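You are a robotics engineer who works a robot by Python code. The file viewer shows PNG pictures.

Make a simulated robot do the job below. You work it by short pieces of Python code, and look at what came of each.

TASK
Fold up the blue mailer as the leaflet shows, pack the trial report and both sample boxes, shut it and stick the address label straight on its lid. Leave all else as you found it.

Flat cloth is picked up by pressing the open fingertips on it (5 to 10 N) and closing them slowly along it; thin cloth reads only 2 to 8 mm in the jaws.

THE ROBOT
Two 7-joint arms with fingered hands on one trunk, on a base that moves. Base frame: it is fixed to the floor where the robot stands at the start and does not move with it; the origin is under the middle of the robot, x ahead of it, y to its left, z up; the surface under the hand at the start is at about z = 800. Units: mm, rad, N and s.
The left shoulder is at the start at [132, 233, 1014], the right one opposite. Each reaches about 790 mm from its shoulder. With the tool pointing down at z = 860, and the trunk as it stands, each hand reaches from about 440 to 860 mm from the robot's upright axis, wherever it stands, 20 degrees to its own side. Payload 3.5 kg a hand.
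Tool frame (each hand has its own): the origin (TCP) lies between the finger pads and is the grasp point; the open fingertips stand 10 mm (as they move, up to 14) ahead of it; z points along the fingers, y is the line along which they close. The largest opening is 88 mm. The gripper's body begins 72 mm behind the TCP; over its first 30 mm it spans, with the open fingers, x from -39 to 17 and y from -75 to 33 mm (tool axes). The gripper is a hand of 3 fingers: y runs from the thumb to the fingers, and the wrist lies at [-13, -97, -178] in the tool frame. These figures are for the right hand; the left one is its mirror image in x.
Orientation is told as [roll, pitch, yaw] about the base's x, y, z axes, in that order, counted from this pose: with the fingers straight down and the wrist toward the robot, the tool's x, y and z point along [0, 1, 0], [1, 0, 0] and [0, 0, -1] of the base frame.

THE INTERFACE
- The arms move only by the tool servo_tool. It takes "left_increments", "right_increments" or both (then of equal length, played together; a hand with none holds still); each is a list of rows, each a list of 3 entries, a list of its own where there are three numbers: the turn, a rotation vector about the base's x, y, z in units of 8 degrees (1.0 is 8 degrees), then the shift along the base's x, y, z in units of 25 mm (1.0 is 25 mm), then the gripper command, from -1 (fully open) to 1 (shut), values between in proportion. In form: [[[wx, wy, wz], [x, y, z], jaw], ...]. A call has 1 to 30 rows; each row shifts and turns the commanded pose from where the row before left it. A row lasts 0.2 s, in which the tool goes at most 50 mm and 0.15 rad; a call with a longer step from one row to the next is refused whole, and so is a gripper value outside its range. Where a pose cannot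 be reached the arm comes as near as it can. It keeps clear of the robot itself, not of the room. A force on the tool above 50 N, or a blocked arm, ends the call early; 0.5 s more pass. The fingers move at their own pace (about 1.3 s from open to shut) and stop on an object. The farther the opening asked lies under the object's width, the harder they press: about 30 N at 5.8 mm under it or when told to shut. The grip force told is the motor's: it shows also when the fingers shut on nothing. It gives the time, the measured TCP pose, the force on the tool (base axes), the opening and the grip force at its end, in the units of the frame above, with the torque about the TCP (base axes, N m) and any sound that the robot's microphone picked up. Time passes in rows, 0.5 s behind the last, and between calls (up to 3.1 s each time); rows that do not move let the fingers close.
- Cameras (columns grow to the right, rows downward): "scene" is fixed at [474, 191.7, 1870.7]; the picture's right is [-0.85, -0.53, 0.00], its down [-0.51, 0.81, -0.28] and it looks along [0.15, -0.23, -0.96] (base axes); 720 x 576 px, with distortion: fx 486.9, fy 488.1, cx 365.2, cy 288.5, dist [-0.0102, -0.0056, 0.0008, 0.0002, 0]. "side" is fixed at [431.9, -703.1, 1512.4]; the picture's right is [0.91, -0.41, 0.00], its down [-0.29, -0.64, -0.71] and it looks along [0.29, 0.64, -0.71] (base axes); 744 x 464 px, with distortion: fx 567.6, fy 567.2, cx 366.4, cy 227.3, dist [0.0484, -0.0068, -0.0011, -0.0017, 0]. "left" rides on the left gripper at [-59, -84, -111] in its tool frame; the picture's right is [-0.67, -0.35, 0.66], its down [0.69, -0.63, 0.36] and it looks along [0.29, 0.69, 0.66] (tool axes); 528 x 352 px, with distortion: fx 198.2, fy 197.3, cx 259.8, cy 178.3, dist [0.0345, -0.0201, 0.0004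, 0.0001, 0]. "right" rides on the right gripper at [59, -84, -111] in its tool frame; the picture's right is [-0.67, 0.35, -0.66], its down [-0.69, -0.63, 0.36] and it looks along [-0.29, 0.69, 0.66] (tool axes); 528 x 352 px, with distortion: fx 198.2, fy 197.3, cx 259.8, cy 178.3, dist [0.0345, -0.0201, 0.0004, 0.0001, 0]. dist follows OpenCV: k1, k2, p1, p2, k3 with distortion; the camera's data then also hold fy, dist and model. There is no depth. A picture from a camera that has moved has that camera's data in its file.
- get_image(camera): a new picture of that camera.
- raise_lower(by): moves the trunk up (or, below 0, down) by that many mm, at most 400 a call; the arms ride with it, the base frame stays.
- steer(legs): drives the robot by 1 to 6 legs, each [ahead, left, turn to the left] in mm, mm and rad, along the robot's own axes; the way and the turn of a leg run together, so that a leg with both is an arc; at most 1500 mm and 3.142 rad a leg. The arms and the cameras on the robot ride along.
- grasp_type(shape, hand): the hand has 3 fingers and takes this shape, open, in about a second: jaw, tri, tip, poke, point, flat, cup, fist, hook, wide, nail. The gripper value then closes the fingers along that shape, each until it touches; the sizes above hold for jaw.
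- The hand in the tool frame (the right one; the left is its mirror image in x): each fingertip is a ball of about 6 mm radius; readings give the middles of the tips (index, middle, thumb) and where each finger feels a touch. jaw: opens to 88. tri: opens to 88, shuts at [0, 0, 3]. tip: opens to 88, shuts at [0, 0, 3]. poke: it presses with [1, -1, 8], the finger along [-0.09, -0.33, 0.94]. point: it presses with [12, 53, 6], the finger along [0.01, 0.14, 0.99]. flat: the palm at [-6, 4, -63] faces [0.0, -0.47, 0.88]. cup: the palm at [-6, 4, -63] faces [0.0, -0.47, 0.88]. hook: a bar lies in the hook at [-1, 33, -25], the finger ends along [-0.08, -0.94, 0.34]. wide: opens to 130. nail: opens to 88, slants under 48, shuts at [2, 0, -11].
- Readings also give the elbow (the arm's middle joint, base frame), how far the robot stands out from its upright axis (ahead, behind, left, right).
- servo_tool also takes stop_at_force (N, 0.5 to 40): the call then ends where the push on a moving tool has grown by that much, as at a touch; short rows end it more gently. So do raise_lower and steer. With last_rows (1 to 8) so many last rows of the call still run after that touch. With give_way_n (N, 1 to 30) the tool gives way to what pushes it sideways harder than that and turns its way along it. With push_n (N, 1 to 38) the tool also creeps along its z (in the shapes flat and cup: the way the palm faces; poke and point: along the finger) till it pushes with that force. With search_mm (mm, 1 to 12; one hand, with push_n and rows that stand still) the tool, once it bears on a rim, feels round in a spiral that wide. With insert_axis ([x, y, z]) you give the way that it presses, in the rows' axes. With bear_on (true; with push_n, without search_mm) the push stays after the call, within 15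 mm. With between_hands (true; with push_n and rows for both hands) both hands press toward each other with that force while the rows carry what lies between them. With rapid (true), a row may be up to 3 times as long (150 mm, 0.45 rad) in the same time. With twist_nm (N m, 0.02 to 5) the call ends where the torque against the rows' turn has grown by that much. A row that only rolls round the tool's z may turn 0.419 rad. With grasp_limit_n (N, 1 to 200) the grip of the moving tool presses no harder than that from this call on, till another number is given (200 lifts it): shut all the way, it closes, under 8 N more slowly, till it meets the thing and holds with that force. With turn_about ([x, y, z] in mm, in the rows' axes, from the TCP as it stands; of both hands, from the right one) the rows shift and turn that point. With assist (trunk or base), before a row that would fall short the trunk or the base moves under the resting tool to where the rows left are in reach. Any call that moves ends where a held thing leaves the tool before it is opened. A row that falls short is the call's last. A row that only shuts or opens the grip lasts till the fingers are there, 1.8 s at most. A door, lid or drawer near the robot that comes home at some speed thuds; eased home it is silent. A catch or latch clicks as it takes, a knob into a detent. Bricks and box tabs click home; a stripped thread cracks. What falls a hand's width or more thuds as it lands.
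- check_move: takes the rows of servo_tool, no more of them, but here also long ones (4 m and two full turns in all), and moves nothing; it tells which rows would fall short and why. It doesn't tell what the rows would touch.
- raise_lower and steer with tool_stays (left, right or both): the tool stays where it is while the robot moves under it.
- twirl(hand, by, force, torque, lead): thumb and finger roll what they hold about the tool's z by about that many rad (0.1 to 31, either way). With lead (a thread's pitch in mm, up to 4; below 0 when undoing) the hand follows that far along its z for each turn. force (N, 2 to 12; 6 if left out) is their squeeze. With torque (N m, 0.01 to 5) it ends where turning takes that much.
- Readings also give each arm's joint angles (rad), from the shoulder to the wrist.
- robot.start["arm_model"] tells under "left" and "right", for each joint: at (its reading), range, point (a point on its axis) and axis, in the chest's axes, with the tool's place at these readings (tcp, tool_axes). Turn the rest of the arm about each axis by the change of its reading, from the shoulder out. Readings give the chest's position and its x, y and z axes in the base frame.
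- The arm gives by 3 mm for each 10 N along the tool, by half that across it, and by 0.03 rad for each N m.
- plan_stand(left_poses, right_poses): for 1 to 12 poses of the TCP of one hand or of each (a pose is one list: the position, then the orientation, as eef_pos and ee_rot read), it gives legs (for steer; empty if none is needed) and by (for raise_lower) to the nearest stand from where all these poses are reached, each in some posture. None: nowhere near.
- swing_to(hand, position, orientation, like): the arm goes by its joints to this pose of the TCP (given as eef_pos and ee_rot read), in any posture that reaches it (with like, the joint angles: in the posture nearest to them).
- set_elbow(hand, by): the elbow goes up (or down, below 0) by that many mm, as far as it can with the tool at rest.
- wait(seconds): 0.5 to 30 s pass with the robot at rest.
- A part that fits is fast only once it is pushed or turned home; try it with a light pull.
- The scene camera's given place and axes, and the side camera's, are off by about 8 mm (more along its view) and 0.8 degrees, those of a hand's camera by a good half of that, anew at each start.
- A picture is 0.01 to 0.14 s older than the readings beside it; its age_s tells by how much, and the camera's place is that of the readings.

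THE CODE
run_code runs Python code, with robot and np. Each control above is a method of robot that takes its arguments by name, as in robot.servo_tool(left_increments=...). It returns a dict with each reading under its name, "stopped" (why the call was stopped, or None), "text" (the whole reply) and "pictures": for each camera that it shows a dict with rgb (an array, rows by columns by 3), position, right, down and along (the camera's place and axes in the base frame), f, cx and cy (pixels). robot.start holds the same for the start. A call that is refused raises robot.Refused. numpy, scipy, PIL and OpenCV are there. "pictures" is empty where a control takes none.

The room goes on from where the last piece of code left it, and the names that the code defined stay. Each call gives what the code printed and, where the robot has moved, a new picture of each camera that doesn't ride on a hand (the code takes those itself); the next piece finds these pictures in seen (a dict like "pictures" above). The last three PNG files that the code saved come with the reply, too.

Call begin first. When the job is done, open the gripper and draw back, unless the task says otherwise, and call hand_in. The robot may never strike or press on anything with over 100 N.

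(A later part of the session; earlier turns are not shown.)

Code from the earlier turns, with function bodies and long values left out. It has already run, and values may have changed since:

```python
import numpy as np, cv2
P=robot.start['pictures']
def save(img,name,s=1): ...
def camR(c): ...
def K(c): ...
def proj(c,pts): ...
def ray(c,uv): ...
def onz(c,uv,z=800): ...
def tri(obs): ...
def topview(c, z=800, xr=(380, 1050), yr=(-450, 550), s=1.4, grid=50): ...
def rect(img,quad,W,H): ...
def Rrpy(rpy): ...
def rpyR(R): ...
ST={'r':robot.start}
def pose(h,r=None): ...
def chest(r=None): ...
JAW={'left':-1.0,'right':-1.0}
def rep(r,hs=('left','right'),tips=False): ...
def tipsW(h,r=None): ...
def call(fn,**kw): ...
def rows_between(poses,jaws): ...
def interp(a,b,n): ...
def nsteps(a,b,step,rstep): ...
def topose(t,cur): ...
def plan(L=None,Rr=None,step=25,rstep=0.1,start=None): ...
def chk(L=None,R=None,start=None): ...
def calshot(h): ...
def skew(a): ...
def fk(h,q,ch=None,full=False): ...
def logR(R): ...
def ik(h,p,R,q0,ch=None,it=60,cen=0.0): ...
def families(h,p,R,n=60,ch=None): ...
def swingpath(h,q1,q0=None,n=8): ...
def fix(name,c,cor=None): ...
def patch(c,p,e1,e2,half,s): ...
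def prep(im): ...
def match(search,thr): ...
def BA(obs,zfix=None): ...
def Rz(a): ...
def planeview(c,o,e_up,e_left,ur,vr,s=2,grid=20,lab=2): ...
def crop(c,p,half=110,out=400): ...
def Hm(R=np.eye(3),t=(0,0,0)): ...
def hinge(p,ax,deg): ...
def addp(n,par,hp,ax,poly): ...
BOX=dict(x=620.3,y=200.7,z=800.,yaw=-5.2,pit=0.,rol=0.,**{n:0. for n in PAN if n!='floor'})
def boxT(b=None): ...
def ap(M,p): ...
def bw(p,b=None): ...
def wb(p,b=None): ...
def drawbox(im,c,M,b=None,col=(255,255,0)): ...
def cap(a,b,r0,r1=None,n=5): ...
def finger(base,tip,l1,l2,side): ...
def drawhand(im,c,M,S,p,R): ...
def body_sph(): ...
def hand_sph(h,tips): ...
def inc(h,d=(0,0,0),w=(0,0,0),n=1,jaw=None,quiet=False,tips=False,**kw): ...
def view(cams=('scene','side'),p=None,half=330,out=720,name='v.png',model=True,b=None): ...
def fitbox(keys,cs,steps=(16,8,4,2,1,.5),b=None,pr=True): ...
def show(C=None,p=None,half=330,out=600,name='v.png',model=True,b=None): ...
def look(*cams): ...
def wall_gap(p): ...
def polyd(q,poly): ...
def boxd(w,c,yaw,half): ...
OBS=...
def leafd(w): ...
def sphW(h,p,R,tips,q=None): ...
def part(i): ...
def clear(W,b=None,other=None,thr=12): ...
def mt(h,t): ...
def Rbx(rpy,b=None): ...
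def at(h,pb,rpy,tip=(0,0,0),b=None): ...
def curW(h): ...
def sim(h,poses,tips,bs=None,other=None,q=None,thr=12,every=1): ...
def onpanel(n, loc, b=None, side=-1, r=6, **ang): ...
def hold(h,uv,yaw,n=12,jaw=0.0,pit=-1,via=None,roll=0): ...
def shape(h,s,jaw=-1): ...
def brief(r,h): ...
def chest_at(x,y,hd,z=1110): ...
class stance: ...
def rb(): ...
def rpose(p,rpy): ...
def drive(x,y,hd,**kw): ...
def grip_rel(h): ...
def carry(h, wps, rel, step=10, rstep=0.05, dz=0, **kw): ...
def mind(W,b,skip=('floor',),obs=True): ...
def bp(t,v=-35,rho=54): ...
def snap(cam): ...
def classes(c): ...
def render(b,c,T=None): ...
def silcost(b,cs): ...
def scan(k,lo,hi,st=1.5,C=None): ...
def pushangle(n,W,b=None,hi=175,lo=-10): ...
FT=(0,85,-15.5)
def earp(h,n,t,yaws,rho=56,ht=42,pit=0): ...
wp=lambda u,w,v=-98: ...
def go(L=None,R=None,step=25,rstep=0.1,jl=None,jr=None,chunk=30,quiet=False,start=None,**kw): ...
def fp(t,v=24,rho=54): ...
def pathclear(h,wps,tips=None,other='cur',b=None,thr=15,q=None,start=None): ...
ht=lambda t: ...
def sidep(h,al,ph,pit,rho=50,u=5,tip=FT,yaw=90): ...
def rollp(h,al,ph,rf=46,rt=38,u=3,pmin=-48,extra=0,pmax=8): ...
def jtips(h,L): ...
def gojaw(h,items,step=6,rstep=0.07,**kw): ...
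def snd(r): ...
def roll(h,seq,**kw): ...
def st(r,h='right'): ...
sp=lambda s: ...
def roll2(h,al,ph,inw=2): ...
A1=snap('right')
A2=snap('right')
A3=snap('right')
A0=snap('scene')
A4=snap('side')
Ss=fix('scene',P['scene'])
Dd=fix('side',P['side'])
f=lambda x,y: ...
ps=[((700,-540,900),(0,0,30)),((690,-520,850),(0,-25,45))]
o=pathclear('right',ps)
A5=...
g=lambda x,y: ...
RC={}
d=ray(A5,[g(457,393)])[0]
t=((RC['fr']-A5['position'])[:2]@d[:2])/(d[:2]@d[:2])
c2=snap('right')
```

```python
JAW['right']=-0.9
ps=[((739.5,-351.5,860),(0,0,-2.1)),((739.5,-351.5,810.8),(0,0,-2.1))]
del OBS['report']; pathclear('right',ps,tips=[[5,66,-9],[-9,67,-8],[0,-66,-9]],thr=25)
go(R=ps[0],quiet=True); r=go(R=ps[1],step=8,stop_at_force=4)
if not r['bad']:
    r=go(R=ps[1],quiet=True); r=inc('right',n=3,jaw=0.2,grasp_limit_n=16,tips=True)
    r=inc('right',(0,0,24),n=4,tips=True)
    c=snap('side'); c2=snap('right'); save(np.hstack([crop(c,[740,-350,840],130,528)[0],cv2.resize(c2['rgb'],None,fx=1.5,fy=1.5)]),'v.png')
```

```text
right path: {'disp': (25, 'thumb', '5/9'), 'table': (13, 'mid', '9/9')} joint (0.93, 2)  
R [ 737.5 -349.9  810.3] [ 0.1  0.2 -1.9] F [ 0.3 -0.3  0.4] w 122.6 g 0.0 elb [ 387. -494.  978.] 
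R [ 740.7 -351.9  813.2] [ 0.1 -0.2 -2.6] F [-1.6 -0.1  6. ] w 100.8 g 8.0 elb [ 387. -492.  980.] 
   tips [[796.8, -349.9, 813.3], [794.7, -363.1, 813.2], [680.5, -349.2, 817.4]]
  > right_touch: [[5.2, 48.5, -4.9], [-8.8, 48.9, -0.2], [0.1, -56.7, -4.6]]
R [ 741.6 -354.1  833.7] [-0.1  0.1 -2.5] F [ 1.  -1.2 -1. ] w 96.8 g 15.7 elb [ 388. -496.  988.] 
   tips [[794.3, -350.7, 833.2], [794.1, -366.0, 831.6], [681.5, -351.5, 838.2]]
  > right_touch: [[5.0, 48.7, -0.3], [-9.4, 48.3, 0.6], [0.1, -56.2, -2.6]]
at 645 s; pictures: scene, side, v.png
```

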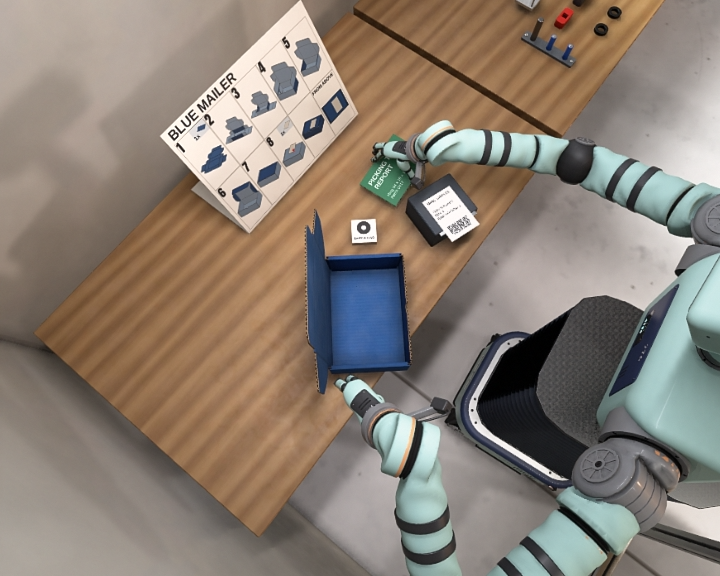

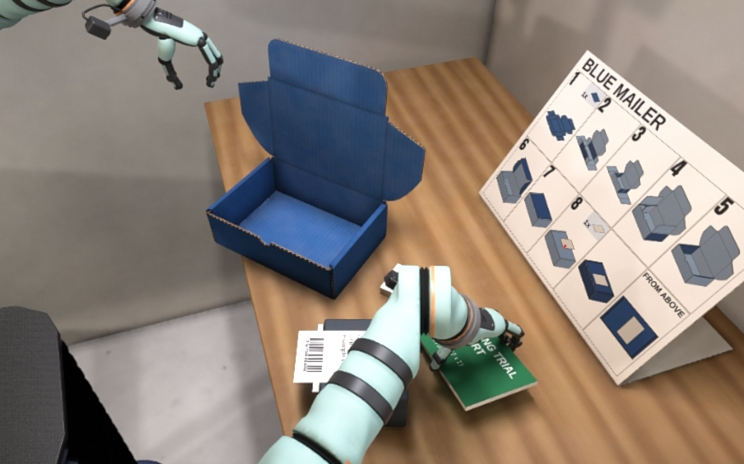

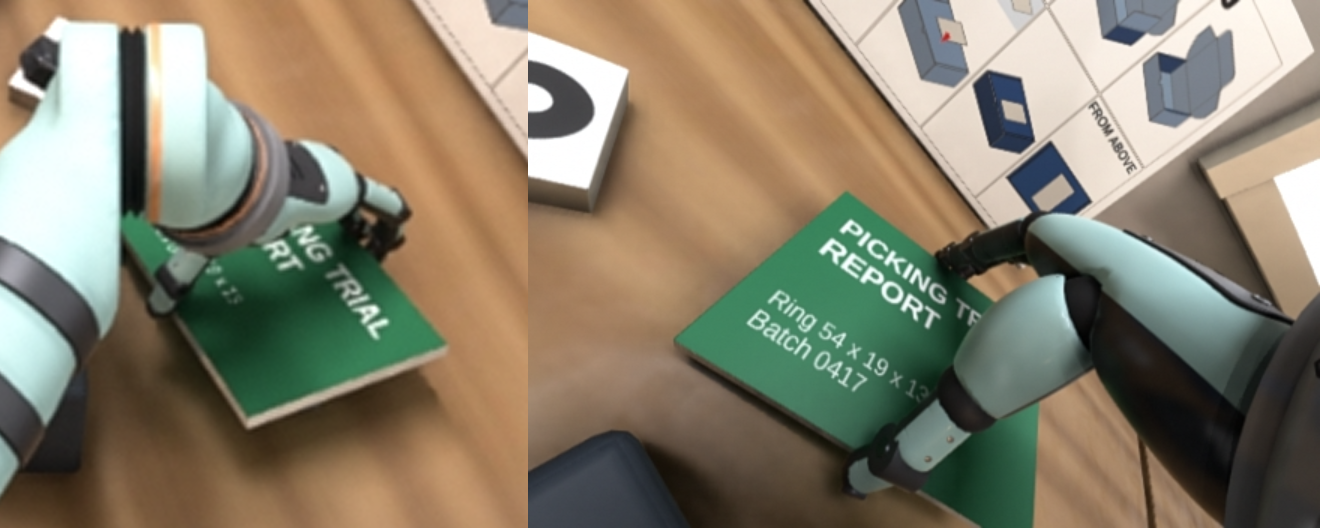

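```python
inc('right',(0,0,100),n=6,quiet=True)
RT=(0,-3.8,0)
ps=[((640,-200,945),(0,0,15)),at('right',(0,-20,140),(0,0,0),RT),at('right',(3,0,110),(0,0,0),RT),at('right',(3,0,30),(0,0,0),RT)]
o=pathclear('right',ps)
if all(v[0]>2 for v in o.values()):
    r=go(R=ps[:3],step=18,rstep=0.07)
    look('scene','side','right'); fitbox(['x','y','yaw'],ST['C'],steps=(1,.5)); show(out=450,half=260)
```

```text
right path: {'lid': (9, 'mid', '33/34'), 'B': (8, 'mid', '34/34')} joint (0.41, 2)  
R [ 668.8 -243.2  945.2] [ 0.1 -0.3 10.7] F [0.3 0.3 0.1] w 54.0 g 11.7 elb [ 405. -480. 1012.] 
STOPPED: stopped in row 10 (right hand): the held thing left the tool; the commanded pose is now the measured one
{'x': 604.8, 'y': -16.7, 'z': 800.0, 'yaw': 35.5, 'F': 85.5, 'B': 85.5, 'lid': 1.5, 'eFl': 89.5, 'eBl': 90.0, 'Sl': 89.0, 'Pl': 90.0, 'Il': 90.0, 'eFr': 88.5, 'eBr': 90.0, 'Sr': 90.5, 'Pr': 90.0, 'Ir': 90.0}
at 649 s; pictures: scene, side, v.png
```

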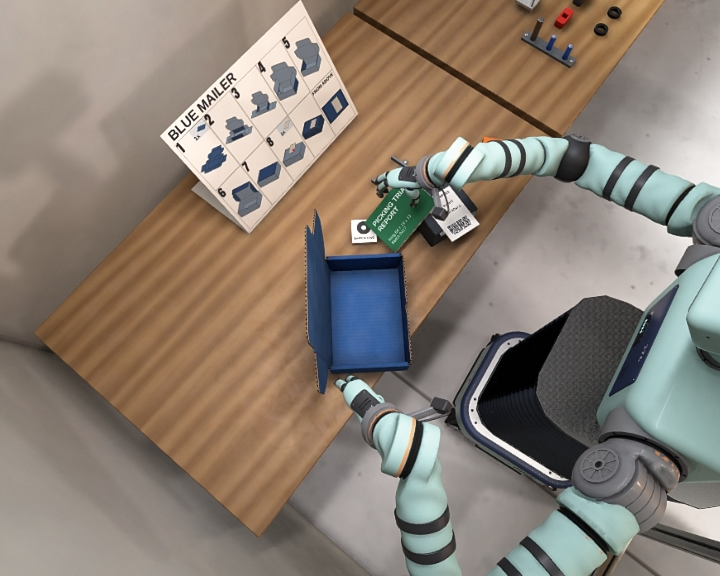

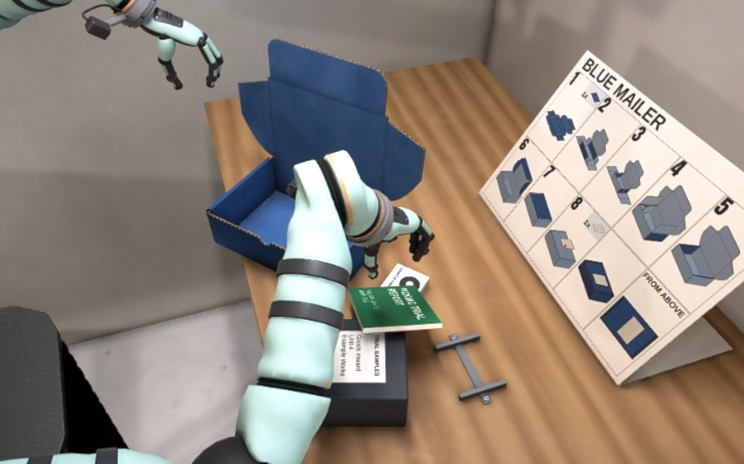

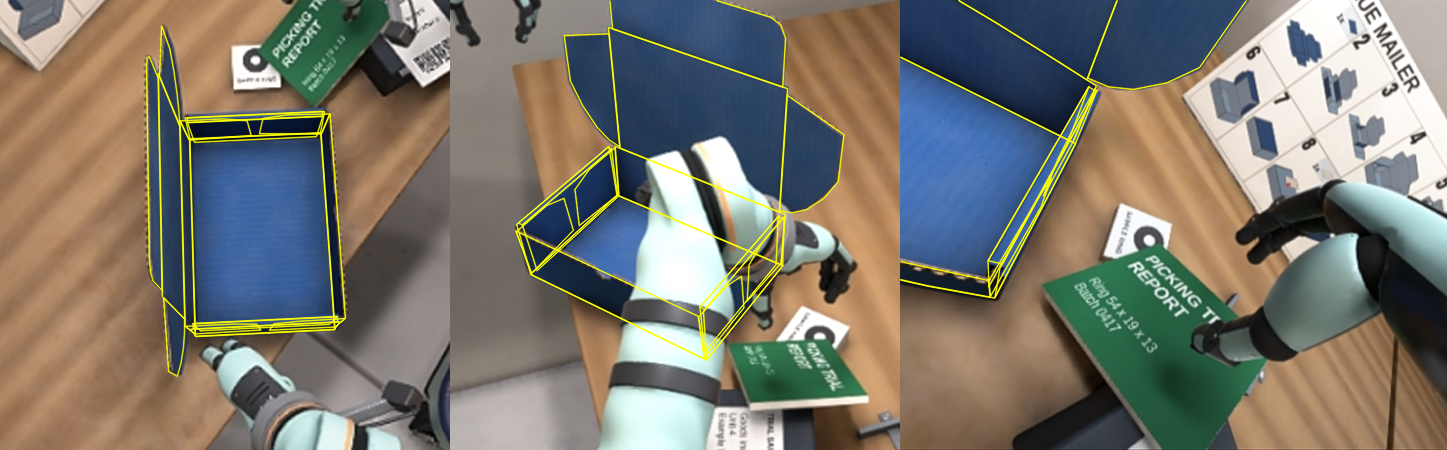

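```python
print(ST['r']['text'][-700:])
r=call('wait',seconds=2); snd(r)
B1=snap('right')
go(R=((690,-400,1000),(0,5,10)),jr=-1,quiet=True); B2=snap('right')
go(R=((640,-480,1000),(0,-5,20)),quiet=True); B3=snap('right'); B0=snap('scene')
go(R=((560,-560,1000),(0,0,-10)),quiet=True); B4=snap('side')
pc=[670,-250,840]
save(np.vstack([np.hstack([crop(B0,pc,150,528)[0],crop(B4,pc,150,528)[0],np.zeros((528,528,3),np.uint8)]),np.hstack([B1['rgb'],B2['rgb'],B3['rgb']])]),'v.png')
```

```text
[0.03, -0.03, -0.01]
right_grip_width: 54.0
right_finger_force: 11.7
right_shape: wide
right_fingertips: [[4.9, 33.7, 2.8], [-8.8, 31.3, 2.8], [-0.2, -33.7, 2.5]]
right_joint angles: [1.267, 0.499, -0.616, 1.503, 1.227, -1.868, 1.29]
right_elbow: [405.3, -480.1, 1012.0]
right joints allow a turn about the tool's z of: [1.222, -1.571]
trunk travel left (down, up): [-190.0, 264.0]
robot x, y, heading: [36.7, -183.1, 0.002]
stands out: [690.0, 258.0, 598.0, 371.0]
chest position: [67.1, -183.1, 1110.3]
chest axes: [[0.9822, 0.008, -0.1878], [-0.0083, 1.0, -0.0006], [0.1878, 0.0021, 0.9822]]
stopped in row 10 (right hand): the held thing left the tool; the commanded pose is now the measured one
at 656 s; pictures: scene, side, v.png
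```

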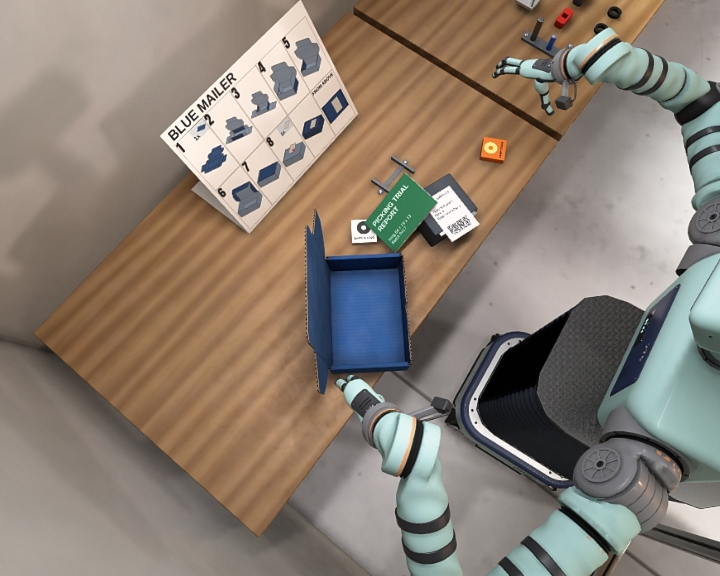

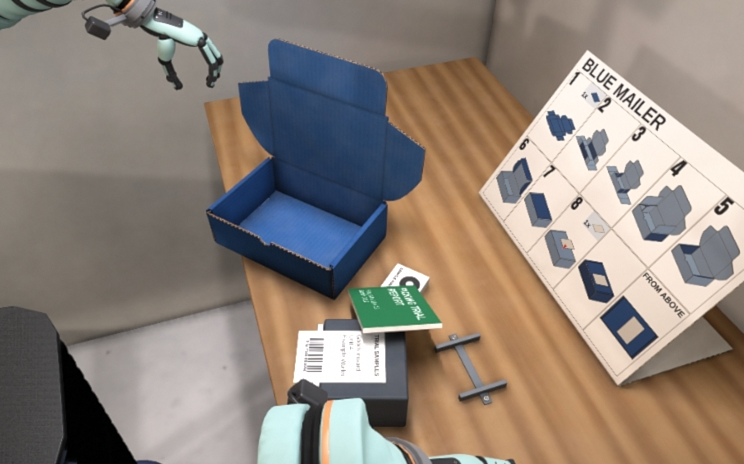

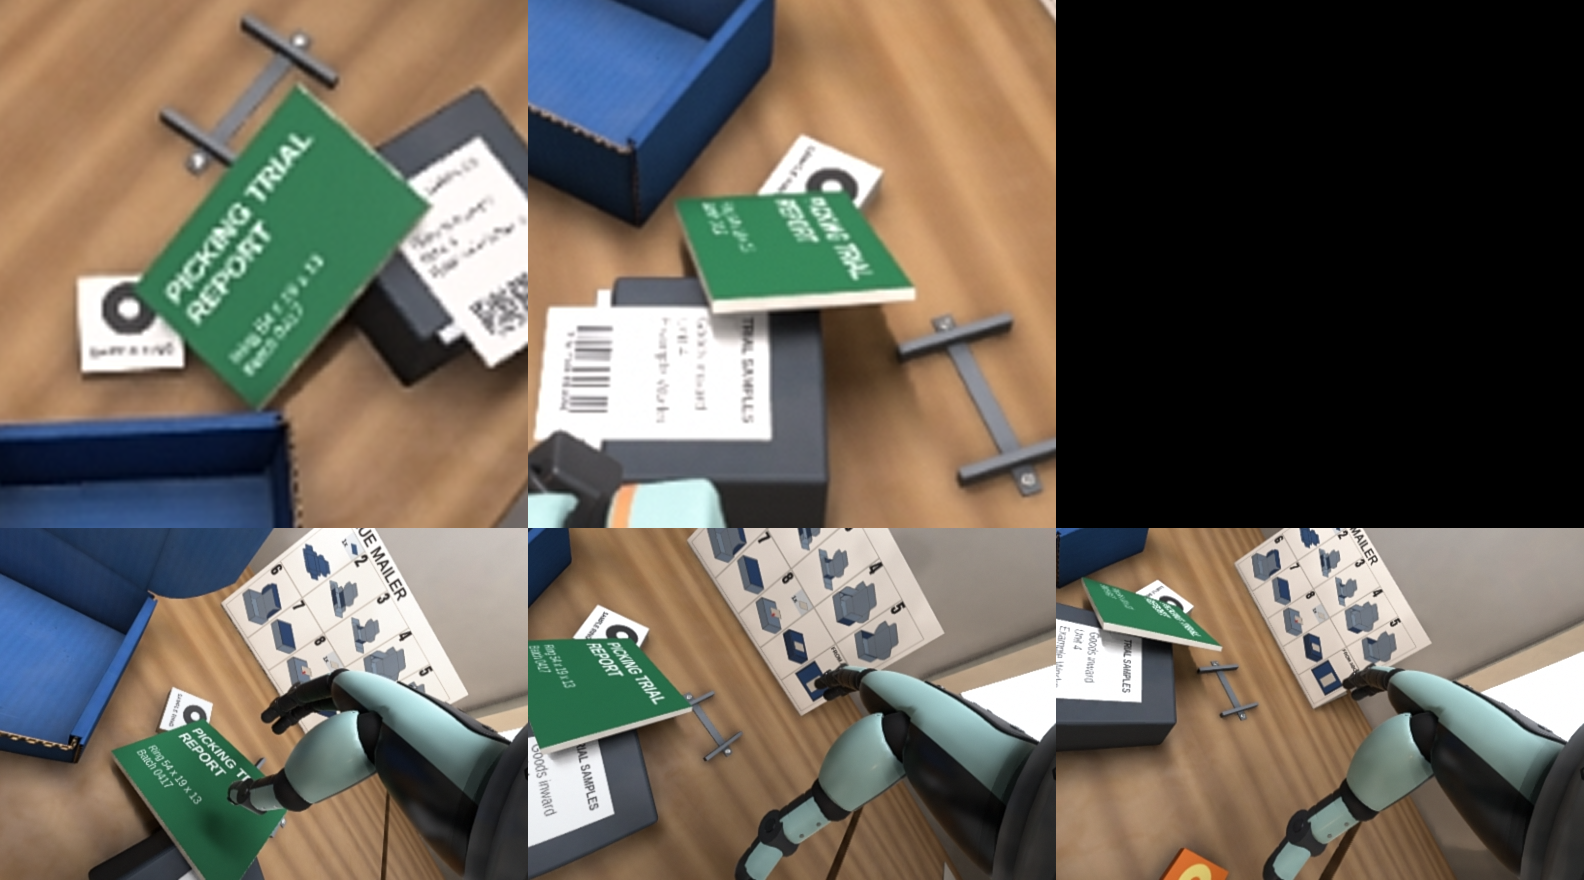

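```python
def uncrop(c,pc,half,out,xy):
    M=crop(c,pc,half,out)[1]; return (np.array(xy,float)-M[:,2])/M[0,0]
u0=lambda x,y:uncrop(B0,pc,150,528,(x,y)); u4=lambda x,y:uncrop(B4,pc,150,528,(x-528,y))
RC={}
for n,ob in dict(fl=[(B0,u0(258,407)),(B4,u4(677,198)),(B1,(111,748-528)),(B3,(1083-1056,578-528))],fr=[(B0,u0(429,205)),(B4,u4(712,301)),(B2,(537-528,749-528)),(B3,(1103-1056,621-528))],bl=[(B0,u0(135,293)),(B4,u4(846,192)),(B1,(199,719-528)),(B2,(632-528,637-528))],br=[(B0,u0(299,85)),(B4,u4(914,289)),(B2,(691-528,709-528)),(B3,(1221-1056,647-528))]).items():
    p,e=tri(ob); RC[n]=p; print(n,p.round(1),np.round(e,1))
cen=np.mean(list(RC.values()),0); el=(RC['fl']+RC['bl']-RC['fr']-RC['br'])/2; ew=(RC['bl']+RC['br']-RC['fl']-RC['fr'])/2
print(cen,np.linalg.norm(el),np.linalg.norm(ew)); el/=np.linalg.norm(el); ew-=el*(ew@el); ew/=np.linalg.norm(ew); en=np.cross(ew,el); print(el.round(3),ew.round(3),en.round(3))
def reppinch(off,depth,rel,flip=True):
    p=cen-el*(74-depth)+ew*off-en*4
    z=el*np.cos(np.radians(rel))-en*np.sin(np.radians(rel)); y=(-en*np.cos(np.radians(rel))-el*np.sin(np.radians(rel)))*(1 if flip else -1)
    R=np.c_[np.cross(y,z),y,z]; return p-z*2.5,R
for off in(0,15,30):
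  for rel in(0,15):
    p,R=reppinch(off,18,rel); print(off,rel,np.degrees(rpyR(R)).round())
    for L in (40,):
        F=families('right',p,R,25); F=[f_ for f_ in F if f_[0][5]<0 and f_[0][1]>0.3]; F.sort(key=lambda a:-a[2])
        print('  ',F[0][0].round(2) if F else None,round(F[0][2],2) if F else '',clear(sphW('right',p,R,jtips('right',L)),thr=25))
```

```text
fl [ 628.8 -175.6  834. ] [1.2 1.2 1.6 1.7]
fr [ 599.2 -298.8  907.4] [1.4 0.3 1.3 0.7]
bl [ 728.5 -201.9  820.6] [1.9 1.8 2.6 2.2]
br [ 698.3 -327.7  897.9] [0.9 1.6 2.2 1.1]
[ 663.71403028 -251.01626222  864.99272506] 148.57311091191124 103.8312334146769
[ 0.201  0.838 -0.507] [ 0.953 -0.287 -0.097] [0.227 0.464 0.856]
0 0 [ -11.   59. -116.]
   None  {'disp': 'mid-23'}
0 15 [  -8.   44. -112.]
   [ 1.17  0.38 -0.25  1.2   1.97 -2.72 -2.7 ] 0.14 {'disp': 'mid-11'}
15 0 [ -11.   59. -116.]
   [ 1.41  0.87 -1.13  1.23  2.21 -1.52  2.93] 0.08 {'disp': 'mid-10'}
15 15 [  -8.   44. -112.]
   [ 1.25  0.48 -0.44  1.1   1.93 -2.43 -2.91] 0.09 {'disp': 'mid-9'}
30 0 [ -11.   59. -116.]
   [ 1.88  0.82 -2.05  1.13  2.86 -1.09  2.44] 0.01 {'disp': 'mid5'}
30 15 [  -8.   44. -112.]
   [ 1.66  0.74 -1.47  1.    2.37 -1.65  2.94] 0.06 {'disp': 'mid6'}
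at 656 s; pictures: none, as the robot has not moved
```

```python
def objd(w,c,R,half):
    q=np.abs((w-c)@R)-half; return np.linalg.norm(np.maximum(q,0),axis=1)+np.minimum(q.max(1),0)
OBR={'report':(cen-en*4,np.c_[ew,el,en],np.array([52.5,74,4.]))}
_clear0=clear
def clear(W,b=None,other=None,thr=12):
    out=_clear0(W,b,other,thr)
    for n,(c,R,hf) in OBR.items():
        d=objd(W[:,:3],c,R,hf)-W[:,3]; i=int(d.argmin())
        if d[i]<thr: out[n]='%s%.0f'%(part(i),d[i])
    return out
shape('right','jaw')
go(R=rpose((520,-250,1040),(0,0,10)),quiet=True)
drive(-15,-110,0,tool_stays='both')
fitbox(['x','y','yaw','B','lid'],look('scene','side','left'),steps=(1,.5))
def flapp(h,dl,b=43,a=85,pit=0,lam=None):
    c='l' if h=='left' else 'r'; s=1 if c=='l' else -1
    lam=np.interp(dl,[0,25,50,75,100,120,140],[0,17,18,11,2,-5,-11]) if lam is None else lam
    return at(h,onpanel('D'+c,(156+a,s*(110.5+b)),**{'D'+c:dl,'lid':LID0+lam}),(0,pit,-s*np.interp(dl,[0,90,135],[114,98,80])),FT),LID0+lam
LID0=BOX['lid']
q,WR=sim('right',[at('right',(0,-45,12),(0,-1,-3))],'open',thr=25)
DS=[-25,0,25,50,90,135]
sim('left',[flapp('left',d)[0] for d in DS],'flat',[dict(Dl=max(d,0),lid=flapp('left',d)[1]) for d in DS],WR,thr=15)
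print([pushangle('Dl',sphW('left',*flapp('left',d)[0],'flat'),dict(BOX,lid=flapp('left',d)[1])) for d in DS])
```

```text
[-17.0, -113.3, 0.011] [634.0, 253.0, 558.0, 550.0]
L [ 504.5  146.9 1038.6] [ 0.   0.1 -9.9] F [-0.5  0.5  0.1] w 34.4 g 0.2 elb [ 242.  374. 1094.] gap 183
R [ 556.4 -431.2 1039.5] [ 0.1  0.1 10. ] F [ 0.6  0.8 -0.5] w 81.4 g 0.1 elb [ 257. -582. 1056.] 
{'x': 606.3, 'y': -17.7, 'z': 800.0, 'yaw': 35.7, 'F': 85.5, 'B': 85.5, 'lid': 2.0, 'eFl': 89.5, 'eBl': 90.0, 'Sl': 89.0, 'Pl': 90.0, 'Il': 90.0, 'eFr': 88.5, 'eBr': 90.0, 'Sr': 90.5, 'Pr': 90.0, 'Ir': 90.0}
0 [633. -54. 812.]  j2:0.58 elb [ 344. -313.  970.] {'floor': 'mid1', 'F': 'thumb24', 'B': 'mid15', 'table': 'mid4'}
0 [598. 252. 945.]  j5:0.57 elb [ 315.  302. 1058.] {'Dl': 'idx10'}
1 [579. 247. 945.]  j5:0.53 elb [ 297.  320. 1045.] {'Dl': 'idx-7'}
2 [538. 220. 940.]  j5:0.56 elb [ 256.  351. 1020.] {'Dl': 'idx-4'}
3 [523. 200. 935.]  j5:0.63 elb [ 240.  360. 1010.] {'Dl': 'idx-1'}
4 [530. 176. 943.]  j5:0.75 elb [ 246.  356. 1011.] {'Dl': 'mid-3'}
5 [552. 152. 951.]  j4:0.83 elb [ 257.  349. 1016.] {'Dl': 'mid-7'}
[None, np.float64(9.0), np.float64(30.0), np.float64(51.0), np.float64(96.0), np.float64(147.0)]
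at 663 s; pictures: scene, side
```

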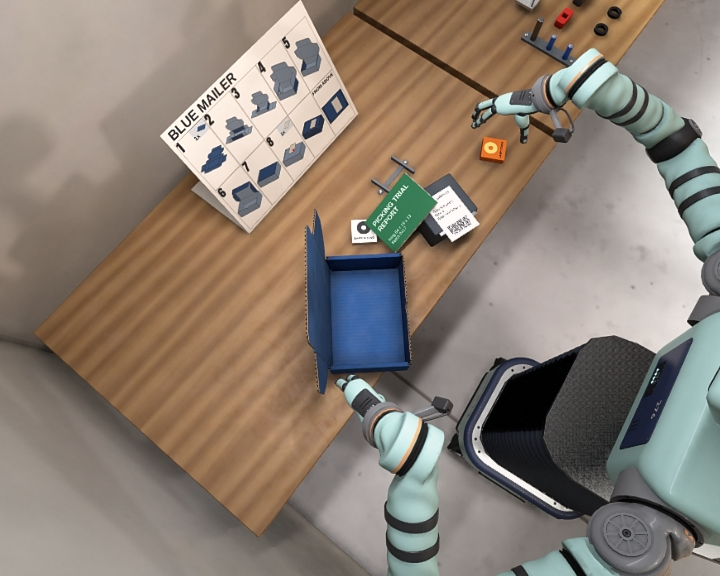

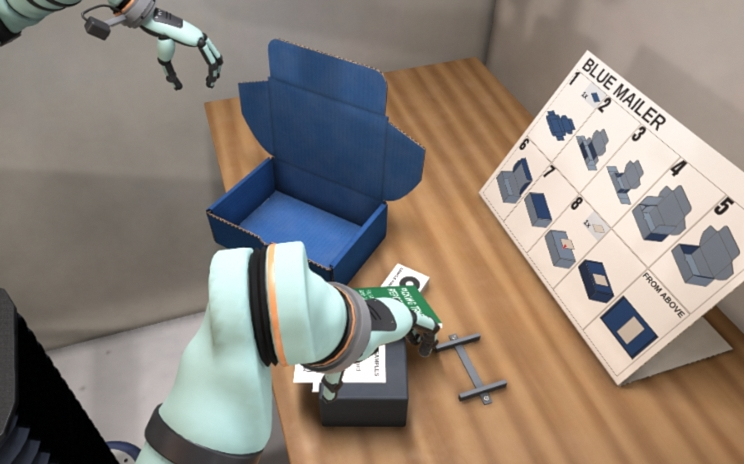

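```python
import inspect
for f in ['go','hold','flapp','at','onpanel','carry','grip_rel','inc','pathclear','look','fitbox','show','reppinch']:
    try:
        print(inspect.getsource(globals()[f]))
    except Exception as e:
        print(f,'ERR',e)
print(BOX)
C=look('scene','side','left','right')
print(type(C), ST['C'].keys() if hasattr(ST['C'],'keys') else len(ST['C']))
```

```text
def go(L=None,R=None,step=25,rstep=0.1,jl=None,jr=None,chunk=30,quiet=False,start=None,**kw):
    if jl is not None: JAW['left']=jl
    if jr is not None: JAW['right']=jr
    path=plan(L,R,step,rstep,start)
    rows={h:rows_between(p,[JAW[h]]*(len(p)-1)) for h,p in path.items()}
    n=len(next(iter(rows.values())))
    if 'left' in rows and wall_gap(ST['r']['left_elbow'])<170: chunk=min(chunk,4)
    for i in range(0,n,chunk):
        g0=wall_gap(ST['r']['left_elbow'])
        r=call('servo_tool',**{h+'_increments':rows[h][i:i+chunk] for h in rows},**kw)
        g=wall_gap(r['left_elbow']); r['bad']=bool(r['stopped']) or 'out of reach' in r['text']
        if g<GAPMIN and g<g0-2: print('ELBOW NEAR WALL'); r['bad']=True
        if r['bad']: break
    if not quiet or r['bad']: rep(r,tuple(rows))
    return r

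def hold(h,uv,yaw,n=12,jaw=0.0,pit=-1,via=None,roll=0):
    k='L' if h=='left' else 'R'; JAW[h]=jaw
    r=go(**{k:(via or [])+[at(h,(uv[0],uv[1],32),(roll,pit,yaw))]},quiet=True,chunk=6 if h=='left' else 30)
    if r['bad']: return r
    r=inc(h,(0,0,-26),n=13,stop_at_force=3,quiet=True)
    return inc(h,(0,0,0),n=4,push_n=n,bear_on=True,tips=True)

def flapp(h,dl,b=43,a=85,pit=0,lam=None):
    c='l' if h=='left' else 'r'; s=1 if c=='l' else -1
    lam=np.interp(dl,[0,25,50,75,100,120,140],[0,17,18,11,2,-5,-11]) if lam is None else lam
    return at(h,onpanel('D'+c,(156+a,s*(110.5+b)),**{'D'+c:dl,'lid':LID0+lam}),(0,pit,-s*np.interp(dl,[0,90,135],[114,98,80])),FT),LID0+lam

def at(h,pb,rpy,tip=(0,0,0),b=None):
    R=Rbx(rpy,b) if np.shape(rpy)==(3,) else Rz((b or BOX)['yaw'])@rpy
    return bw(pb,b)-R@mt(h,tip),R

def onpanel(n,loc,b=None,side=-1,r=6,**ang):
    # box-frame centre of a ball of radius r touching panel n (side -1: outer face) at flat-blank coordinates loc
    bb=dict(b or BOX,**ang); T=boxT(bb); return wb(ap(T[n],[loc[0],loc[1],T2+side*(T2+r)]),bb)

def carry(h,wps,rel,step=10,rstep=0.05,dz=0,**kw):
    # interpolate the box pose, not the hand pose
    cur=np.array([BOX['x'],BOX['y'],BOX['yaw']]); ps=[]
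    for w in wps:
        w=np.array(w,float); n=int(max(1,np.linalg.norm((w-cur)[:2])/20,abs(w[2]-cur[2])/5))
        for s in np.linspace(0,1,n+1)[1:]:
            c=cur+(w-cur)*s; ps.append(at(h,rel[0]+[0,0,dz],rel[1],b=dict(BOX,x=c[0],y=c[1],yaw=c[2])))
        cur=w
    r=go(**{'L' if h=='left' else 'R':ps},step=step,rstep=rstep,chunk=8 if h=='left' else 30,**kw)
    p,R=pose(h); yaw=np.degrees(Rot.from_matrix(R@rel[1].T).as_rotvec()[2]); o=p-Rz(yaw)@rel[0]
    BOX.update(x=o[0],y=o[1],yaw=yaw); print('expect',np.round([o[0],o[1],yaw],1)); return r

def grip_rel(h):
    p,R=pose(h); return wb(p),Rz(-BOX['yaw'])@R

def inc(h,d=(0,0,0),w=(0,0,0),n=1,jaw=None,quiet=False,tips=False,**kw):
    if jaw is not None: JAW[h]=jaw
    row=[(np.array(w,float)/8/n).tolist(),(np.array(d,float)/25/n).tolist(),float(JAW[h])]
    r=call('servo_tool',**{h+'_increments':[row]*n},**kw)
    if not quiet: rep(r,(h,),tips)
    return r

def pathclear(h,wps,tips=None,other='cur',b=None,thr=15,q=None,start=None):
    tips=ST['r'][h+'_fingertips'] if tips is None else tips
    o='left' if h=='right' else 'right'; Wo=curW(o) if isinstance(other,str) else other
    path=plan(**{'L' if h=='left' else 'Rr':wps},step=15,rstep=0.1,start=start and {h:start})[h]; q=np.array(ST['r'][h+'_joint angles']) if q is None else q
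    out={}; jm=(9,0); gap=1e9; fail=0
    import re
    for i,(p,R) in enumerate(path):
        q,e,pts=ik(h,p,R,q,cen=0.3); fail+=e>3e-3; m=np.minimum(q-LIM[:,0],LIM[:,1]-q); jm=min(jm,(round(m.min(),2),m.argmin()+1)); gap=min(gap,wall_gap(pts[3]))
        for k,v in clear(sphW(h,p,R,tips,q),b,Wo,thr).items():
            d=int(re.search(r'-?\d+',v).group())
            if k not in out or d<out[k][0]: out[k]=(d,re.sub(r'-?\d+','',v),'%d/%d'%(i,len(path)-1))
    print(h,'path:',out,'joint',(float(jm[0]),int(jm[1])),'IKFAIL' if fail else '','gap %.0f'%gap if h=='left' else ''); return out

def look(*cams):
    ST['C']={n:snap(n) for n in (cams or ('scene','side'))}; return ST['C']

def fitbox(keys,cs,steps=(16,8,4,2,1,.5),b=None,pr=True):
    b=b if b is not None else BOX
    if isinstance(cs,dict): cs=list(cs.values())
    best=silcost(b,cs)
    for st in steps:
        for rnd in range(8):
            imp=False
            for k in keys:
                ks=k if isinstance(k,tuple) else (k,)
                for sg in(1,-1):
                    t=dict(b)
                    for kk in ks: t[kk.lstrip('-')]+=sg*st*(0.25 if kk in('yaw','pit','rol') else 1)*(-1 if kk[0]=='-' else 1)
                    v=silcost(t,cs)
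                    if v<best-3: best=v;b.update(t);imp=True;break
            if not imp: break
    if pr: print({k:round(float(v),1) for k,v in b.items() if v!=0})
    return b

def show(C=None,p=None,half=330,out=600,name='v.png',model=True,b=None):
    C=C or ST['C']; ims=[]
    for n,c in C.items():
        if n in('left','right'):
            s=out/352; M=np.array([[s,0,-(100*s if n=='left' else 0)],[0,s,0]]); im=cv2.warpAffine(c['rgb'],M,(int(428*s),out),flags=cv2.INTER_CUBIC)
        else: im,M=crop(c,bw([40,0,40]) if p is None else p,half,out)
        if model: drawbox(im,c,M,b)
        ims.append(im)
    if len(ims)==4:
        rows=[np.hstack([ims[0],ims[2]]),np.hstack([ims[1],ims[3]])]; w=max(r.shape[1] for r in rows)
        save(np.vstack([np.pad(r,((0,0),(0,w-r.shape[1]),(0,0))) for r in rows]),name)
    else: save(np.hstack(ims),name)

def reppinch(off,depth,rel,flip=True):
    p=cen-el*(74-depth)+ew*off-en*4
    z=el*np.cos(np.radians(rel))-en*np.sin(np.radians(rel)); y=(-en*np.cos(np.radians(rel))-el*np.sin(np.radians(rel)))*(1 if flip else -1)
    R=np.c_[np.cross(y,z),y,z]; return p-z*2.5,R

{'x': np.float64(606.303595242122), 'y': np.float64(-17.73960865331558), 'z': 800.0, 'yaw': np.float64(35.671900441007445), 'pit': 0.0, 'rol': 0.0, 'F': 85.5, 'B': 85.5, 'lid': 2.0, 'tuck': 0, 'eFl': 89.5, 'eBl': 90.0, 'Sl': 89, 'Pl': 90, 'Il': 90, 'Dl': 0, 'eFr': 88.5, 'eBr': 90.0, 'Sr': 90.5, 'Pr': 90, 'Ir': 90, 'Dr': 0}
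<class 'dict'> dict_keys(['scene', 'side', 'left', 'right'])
at 667 s; pictures: none, as the robot has not moved
```

```python
show(half=330,out=600)
save(np.hstack([cv2.resize(ST['C']['scene']['rgb'],None,fx=1.4,fy=1.4)[:800,:1000], cv2.resize(ST['C']['side']['rgb'],(1283,800))]),'w.png')
```

```text
at 667 s; pictures: v.png
```

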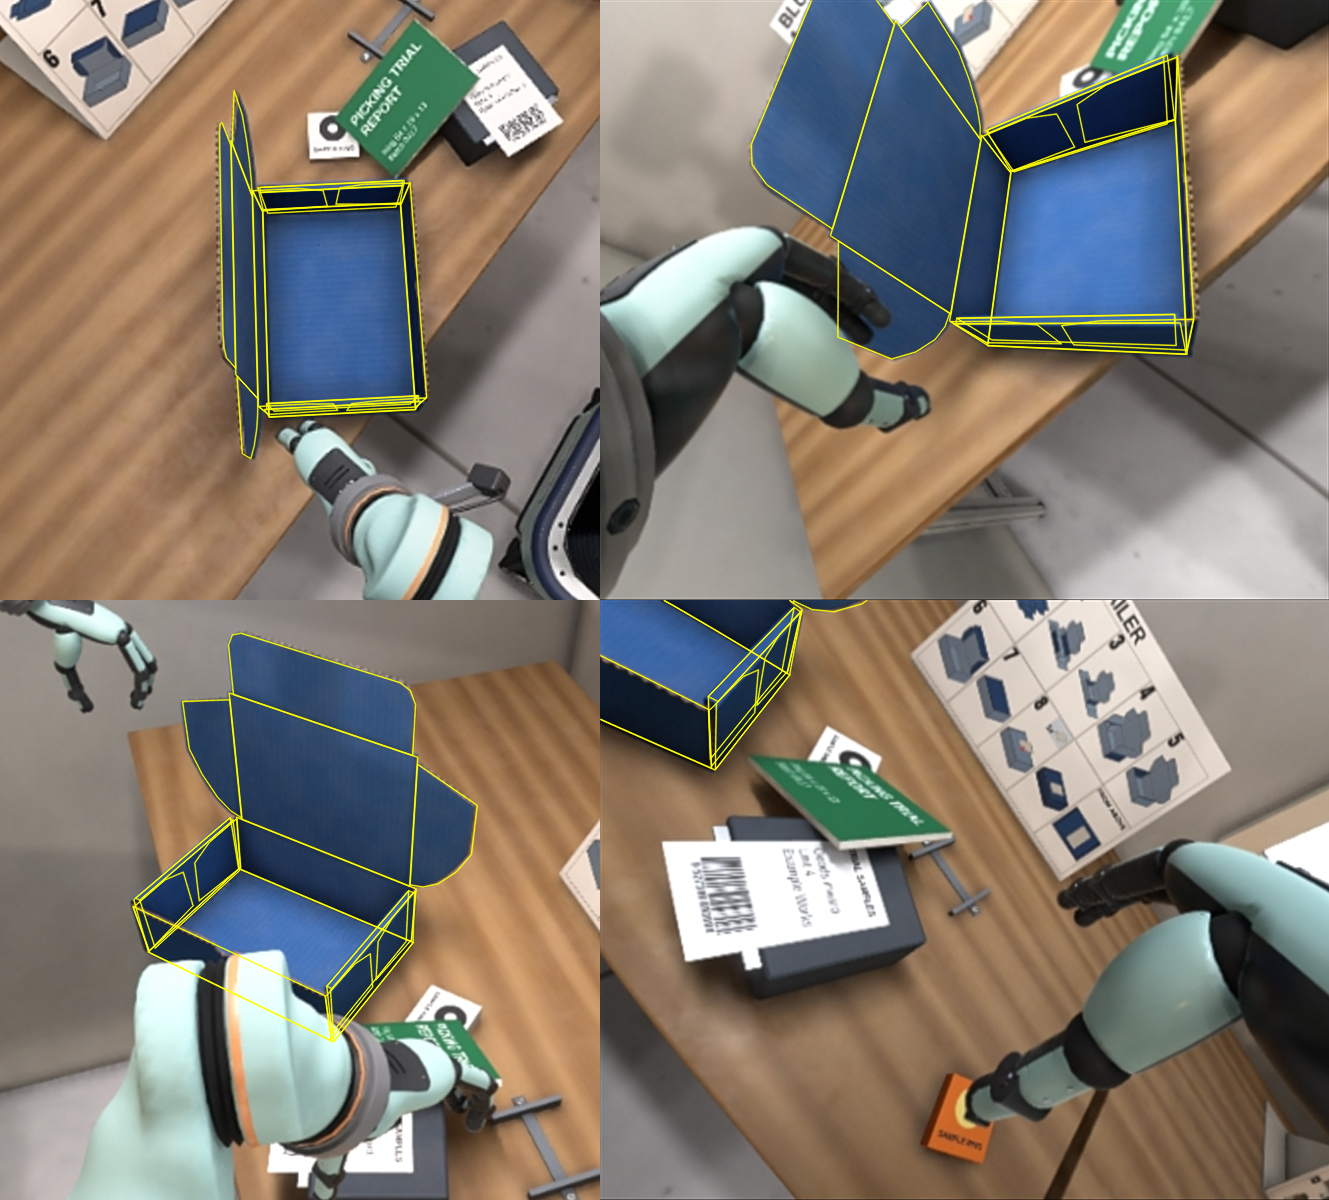

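```python
print(pose('right')[0],pose('left')[0])
viaR=[(np.array([560,-300,1060.]),(0,0,20)), at('right',(-5,-45,200),(0,-1,-3)), at('right',(-5,-45,125),(0,-1,-3))]
pathclear('right',viaR+[at('right',(0,-45,10),(0,-1,-3))])
for d in (-25,0,30,60,90,110,130):
    (p,R),l=flapp('left',d); print(d,np.round(wb(p)),np.round(p),l)
```

```text
[ 556.4 -431.2 1039.5] [ 504.5  146.9 1038.6]
right path: {'floor': (-1, 'thumb', '40/40'), 'table': (2, 'thumb', '40/40')} joint (0.6, 2)  
-25 [150. 224. 145.] [598. 252. 945.] 2.0
0 [133. 231. 145.] [579. 247. 945.] 2.0
30 [ 78. 232. 139.] [534. 216. 939.] 19.2
60 [ 55. 221. 136.] [522. 194. 936.] 17.2
90 [ 51. 202. 143.] [530. 176. 943.] 7.6000000000000005
110 [ 50. 188. 149.] [537. 164. 949.] 0.5
130 [ 53. 173. 151.] [549. 154. 951.] -6.0
at 667 s; pictures: none, as the robot has not moved
```

```python
r=hold('right',(0,-45),-3,n=20,jaw=-0.8,via=viaR)
r=shape('left','flat'); brief(r,'left')
print(np.round(wb(pose('left')[0])))
p0=flapp('left',-25)[0]
viaL=[at('left',(60,250,200),(0,0,-70)),at('left',(130,260,170),(0,0,-105)),p0]
pathclear('left',viaL)
```

```text
R [631.3 -52.4 811. ] [-0.1 -1.6 32.6] F [ 0.  -0.7 21.3] w 78.3 g 0.1 elb [ 341. -317.  982.] 
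   tips [[667.6, -23.9, 810.1], [673.2, -35.6, 808.9], [591.2, -77.9, 808.1]]
  > right_touch: [-, [-8.0, 46.9, 9.3], [-0.1, -49.4, 6.7]]
[ 13. 194. 238.]
left path: {'Dl': (-4, 'idx', '9/17')} joint (0.49, 4)  gap 167
at 679 s; pictures: scene, side
```

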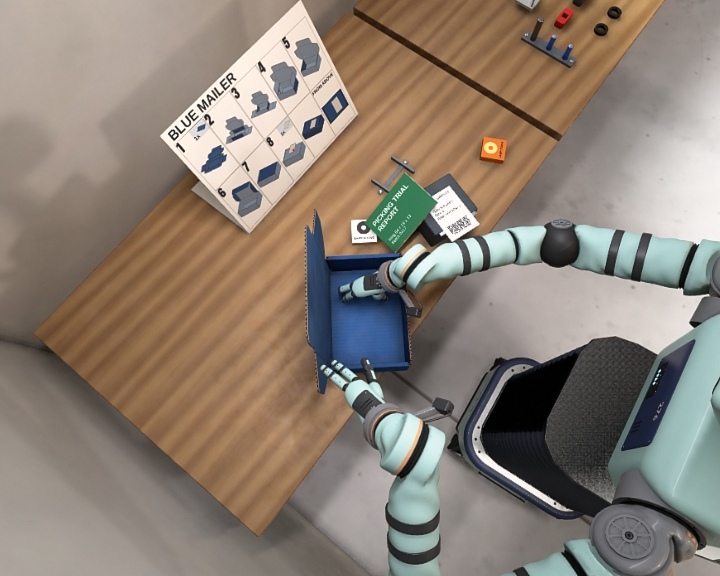

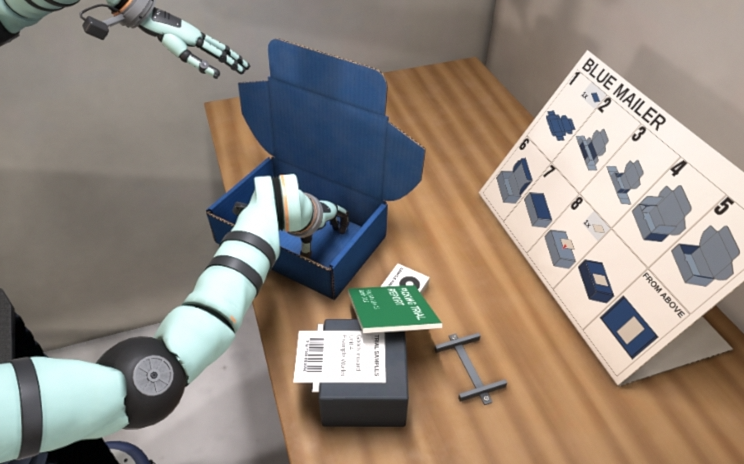

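```python
print(FT, np.round([wb(t) for t in tipsW('left')]))
p,R=p0; print(np.round(wb(p+R@mt('left',FT))))
viaL=[at('left',(80,215,235),(0,0,-70),FT),at('left',(115,215,210),(0,0,-100),FT),at('left',(130,195,175),(0,0,-114),FT),p0]
pathclear('left',viaL)
```

```text
(0, 85, -15.5) [[ 61. 134. 254.]
 [ 81. 138. 251.]
 [ 16. 135. 277.]]
[116. 146. 160.]
left path: {'Dl': (14, 'idx', '22/22')} joint (0.48, 5)  gap 150
at 679 s; pictures: none, as the robot has not moved
```

```python
r=go(L=viaL,chunk=6)
if not r['bad']:
    for d in (-10,5,20,35,50):
        r=go(L=flapp('left',d)[0],step=6,quiet=True); print(d,end=' '); brief(r,'left'); print(st(r,'left'), r['left_force'] if 'left_force' in r else [k for k in r.keys()][:0])
        if r['bad']: break
look('scene','side','left'); fitbox(['lid','Dl','B'],ST['C']); show()
```

```text
L [599.8 251.2 944.2] [  0.1  -0.2 -78.7] F [0.2 0.  0.3] w 0.0 g 0.1 elb [ 318.  289. 1065.] gap 264
  > right_touch: [-, [-7.8, 47.1, 9.6], [1.9, -50.2, 7.4]]
-10 F [-0.2 -0.5 -0.1]  w 0.0 g 0.1 [[100.0, 162.0, 164.0], [112.0, 145.0, 161.0], [90.0, 202.0, 184.0]]
None [0.1, -0.5, -0.1]
5 F [ 0.5  0.4 -0.6]  [[-12.3, 85.8, -18.2], -, -] w 80.7 g 0.0 [[82.0, 163.0, 166.0], [96.0, 147.0, 162.0], [73.0, 204.0, 184.0]]
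None [0.2, 0.6, -0.6]
20 F [1.6 0.1 0.9]  [[-13.1, 88.7, -20.2], -, -] w 0.1 g 0.0 [[57.0, 158.0, 165.0], [71.0, 144.0, 160.0], [46.0, 199.0, 182.0]]
None [1.3, 1.0, 0.9]
35 F [2.4 1.2 0.4]  [[-12.7, 87.3, -19.1], -, -] w 0.1 g 0.0 [[41.0, 157.0, 159.0], [55.0, 144.0, 155.0], [27.0, 198.0, 177.0]]
None [1.2, 2.4, 0.4]
50 F [ 2.9  3.2 -0.1]  [[-12.9, 86.4, -18.6], -, -] w 80.9 g 0.1 [[29.0, 153.0, 153.0], [44.0, 139.0, 150.0], [14.0, 192.0, 173.0]]
None [0.5, 4.3, -0.1]
{'x': 606.3, 'y': -17.7, 'z': 800.0, 'yaw': 35.7, 'F': 85.5, 'B': 85.5, 'lid': 27.0, 'eFl': 89.5, 'eBl': 90.0, 'Sl': 89.0, 'Pl': 90.0, 'Il': 90.0, 'Dl': 42.5, 'eFr': 88.5, 'eBr': 90.0, 'Sr': 90.5, 'Pr': 90.0, 'Ir': 90.0}
at 690 s; pictures: scene, side, v.png
```

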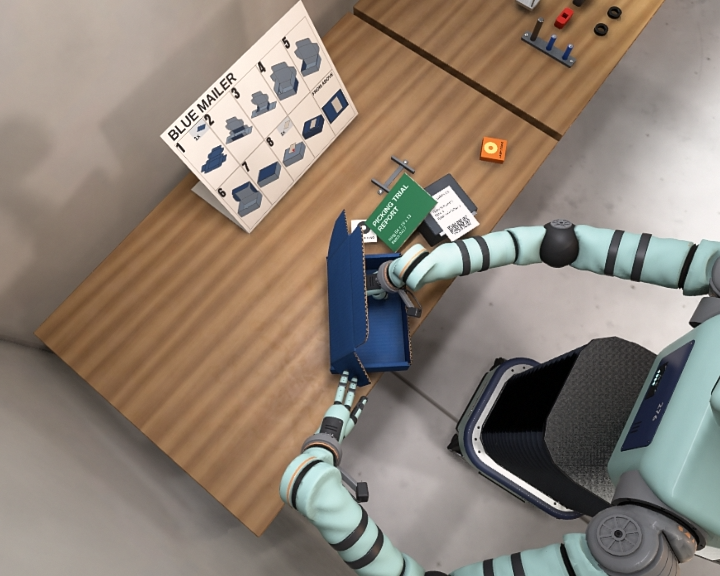

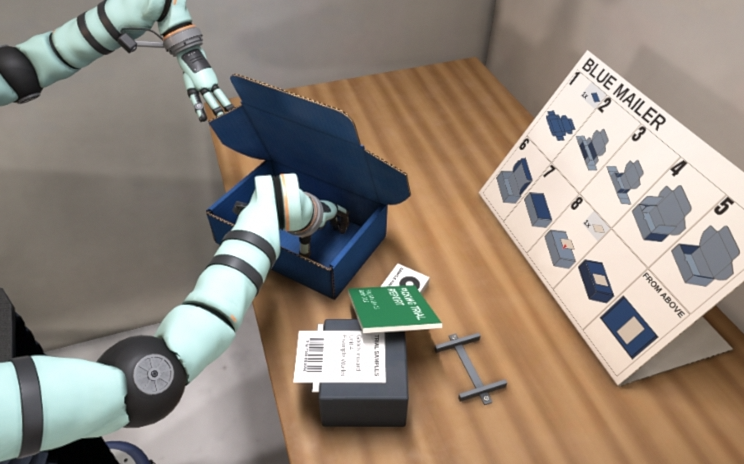

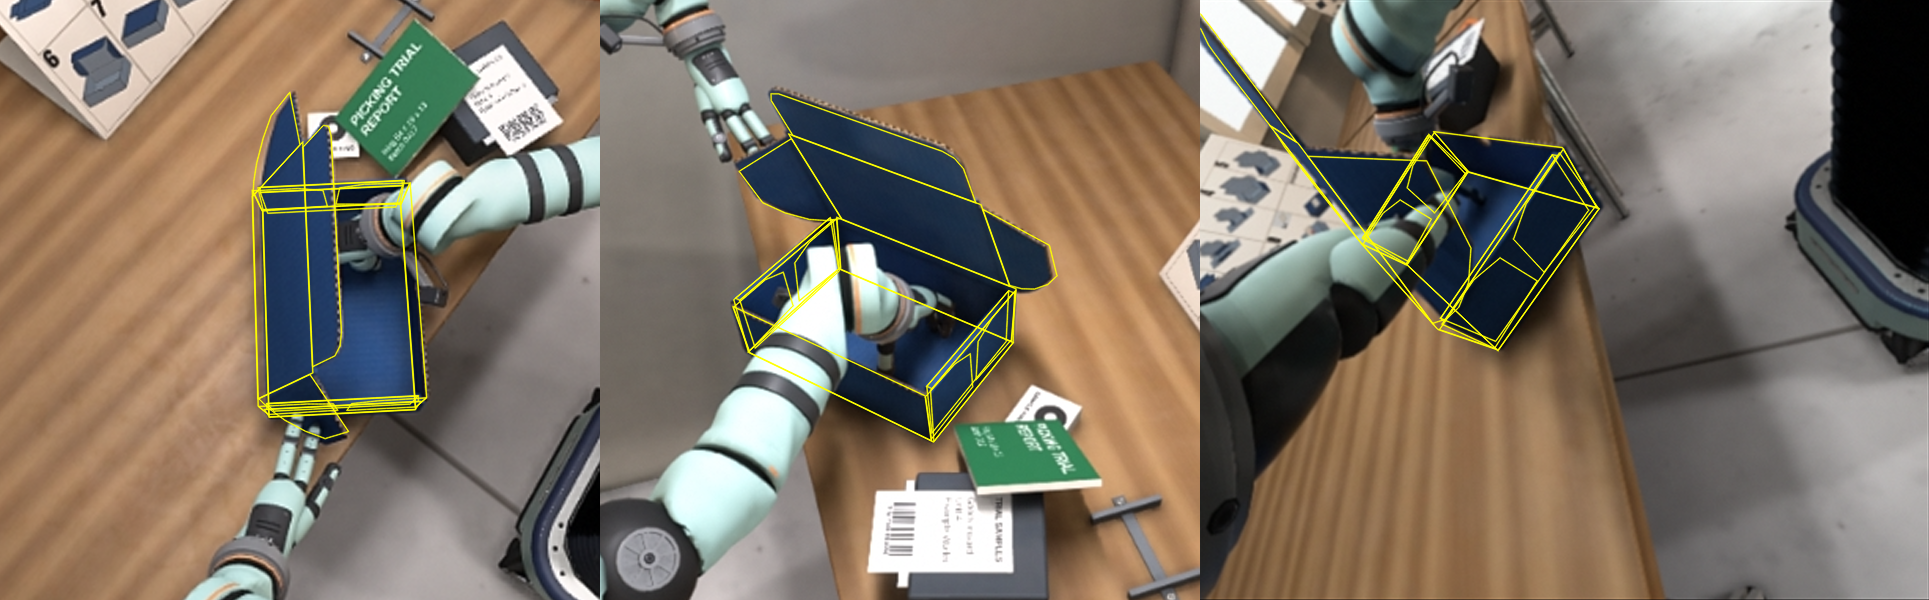

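```python
for d in (62,75,88,100):
    r=go(L=flapp('left',d)[0],step=6,quiet=True); print(d,end=' '); brief(r,'left')
    if r['bad']: break
BOX.update(lid=8,Dl=100)
look('scene','side','left'); fitbox(['lid','Dl','B'],ST['C']); show()
```

```text
62 75 88 100 {'x': 606.3, 'y': -17.7, 'z': 800.0, 'yaw': 35.7, 'F': 85.5, 'B': 85.5, 'lid': 5.5, 'eFl': 89.5, 'eBl': 90.0, 'Sl': 89.0, 'Pl': 90.0, 'Il': 90.0, 'Dl': 119.0, 'eFr': 88.5, 'eBr': 90.0, 'Sr': 90.5, 'Pr': 90.0, 'Ir': 90.0}
at 694 s; pictures: scene, side, v.png
```

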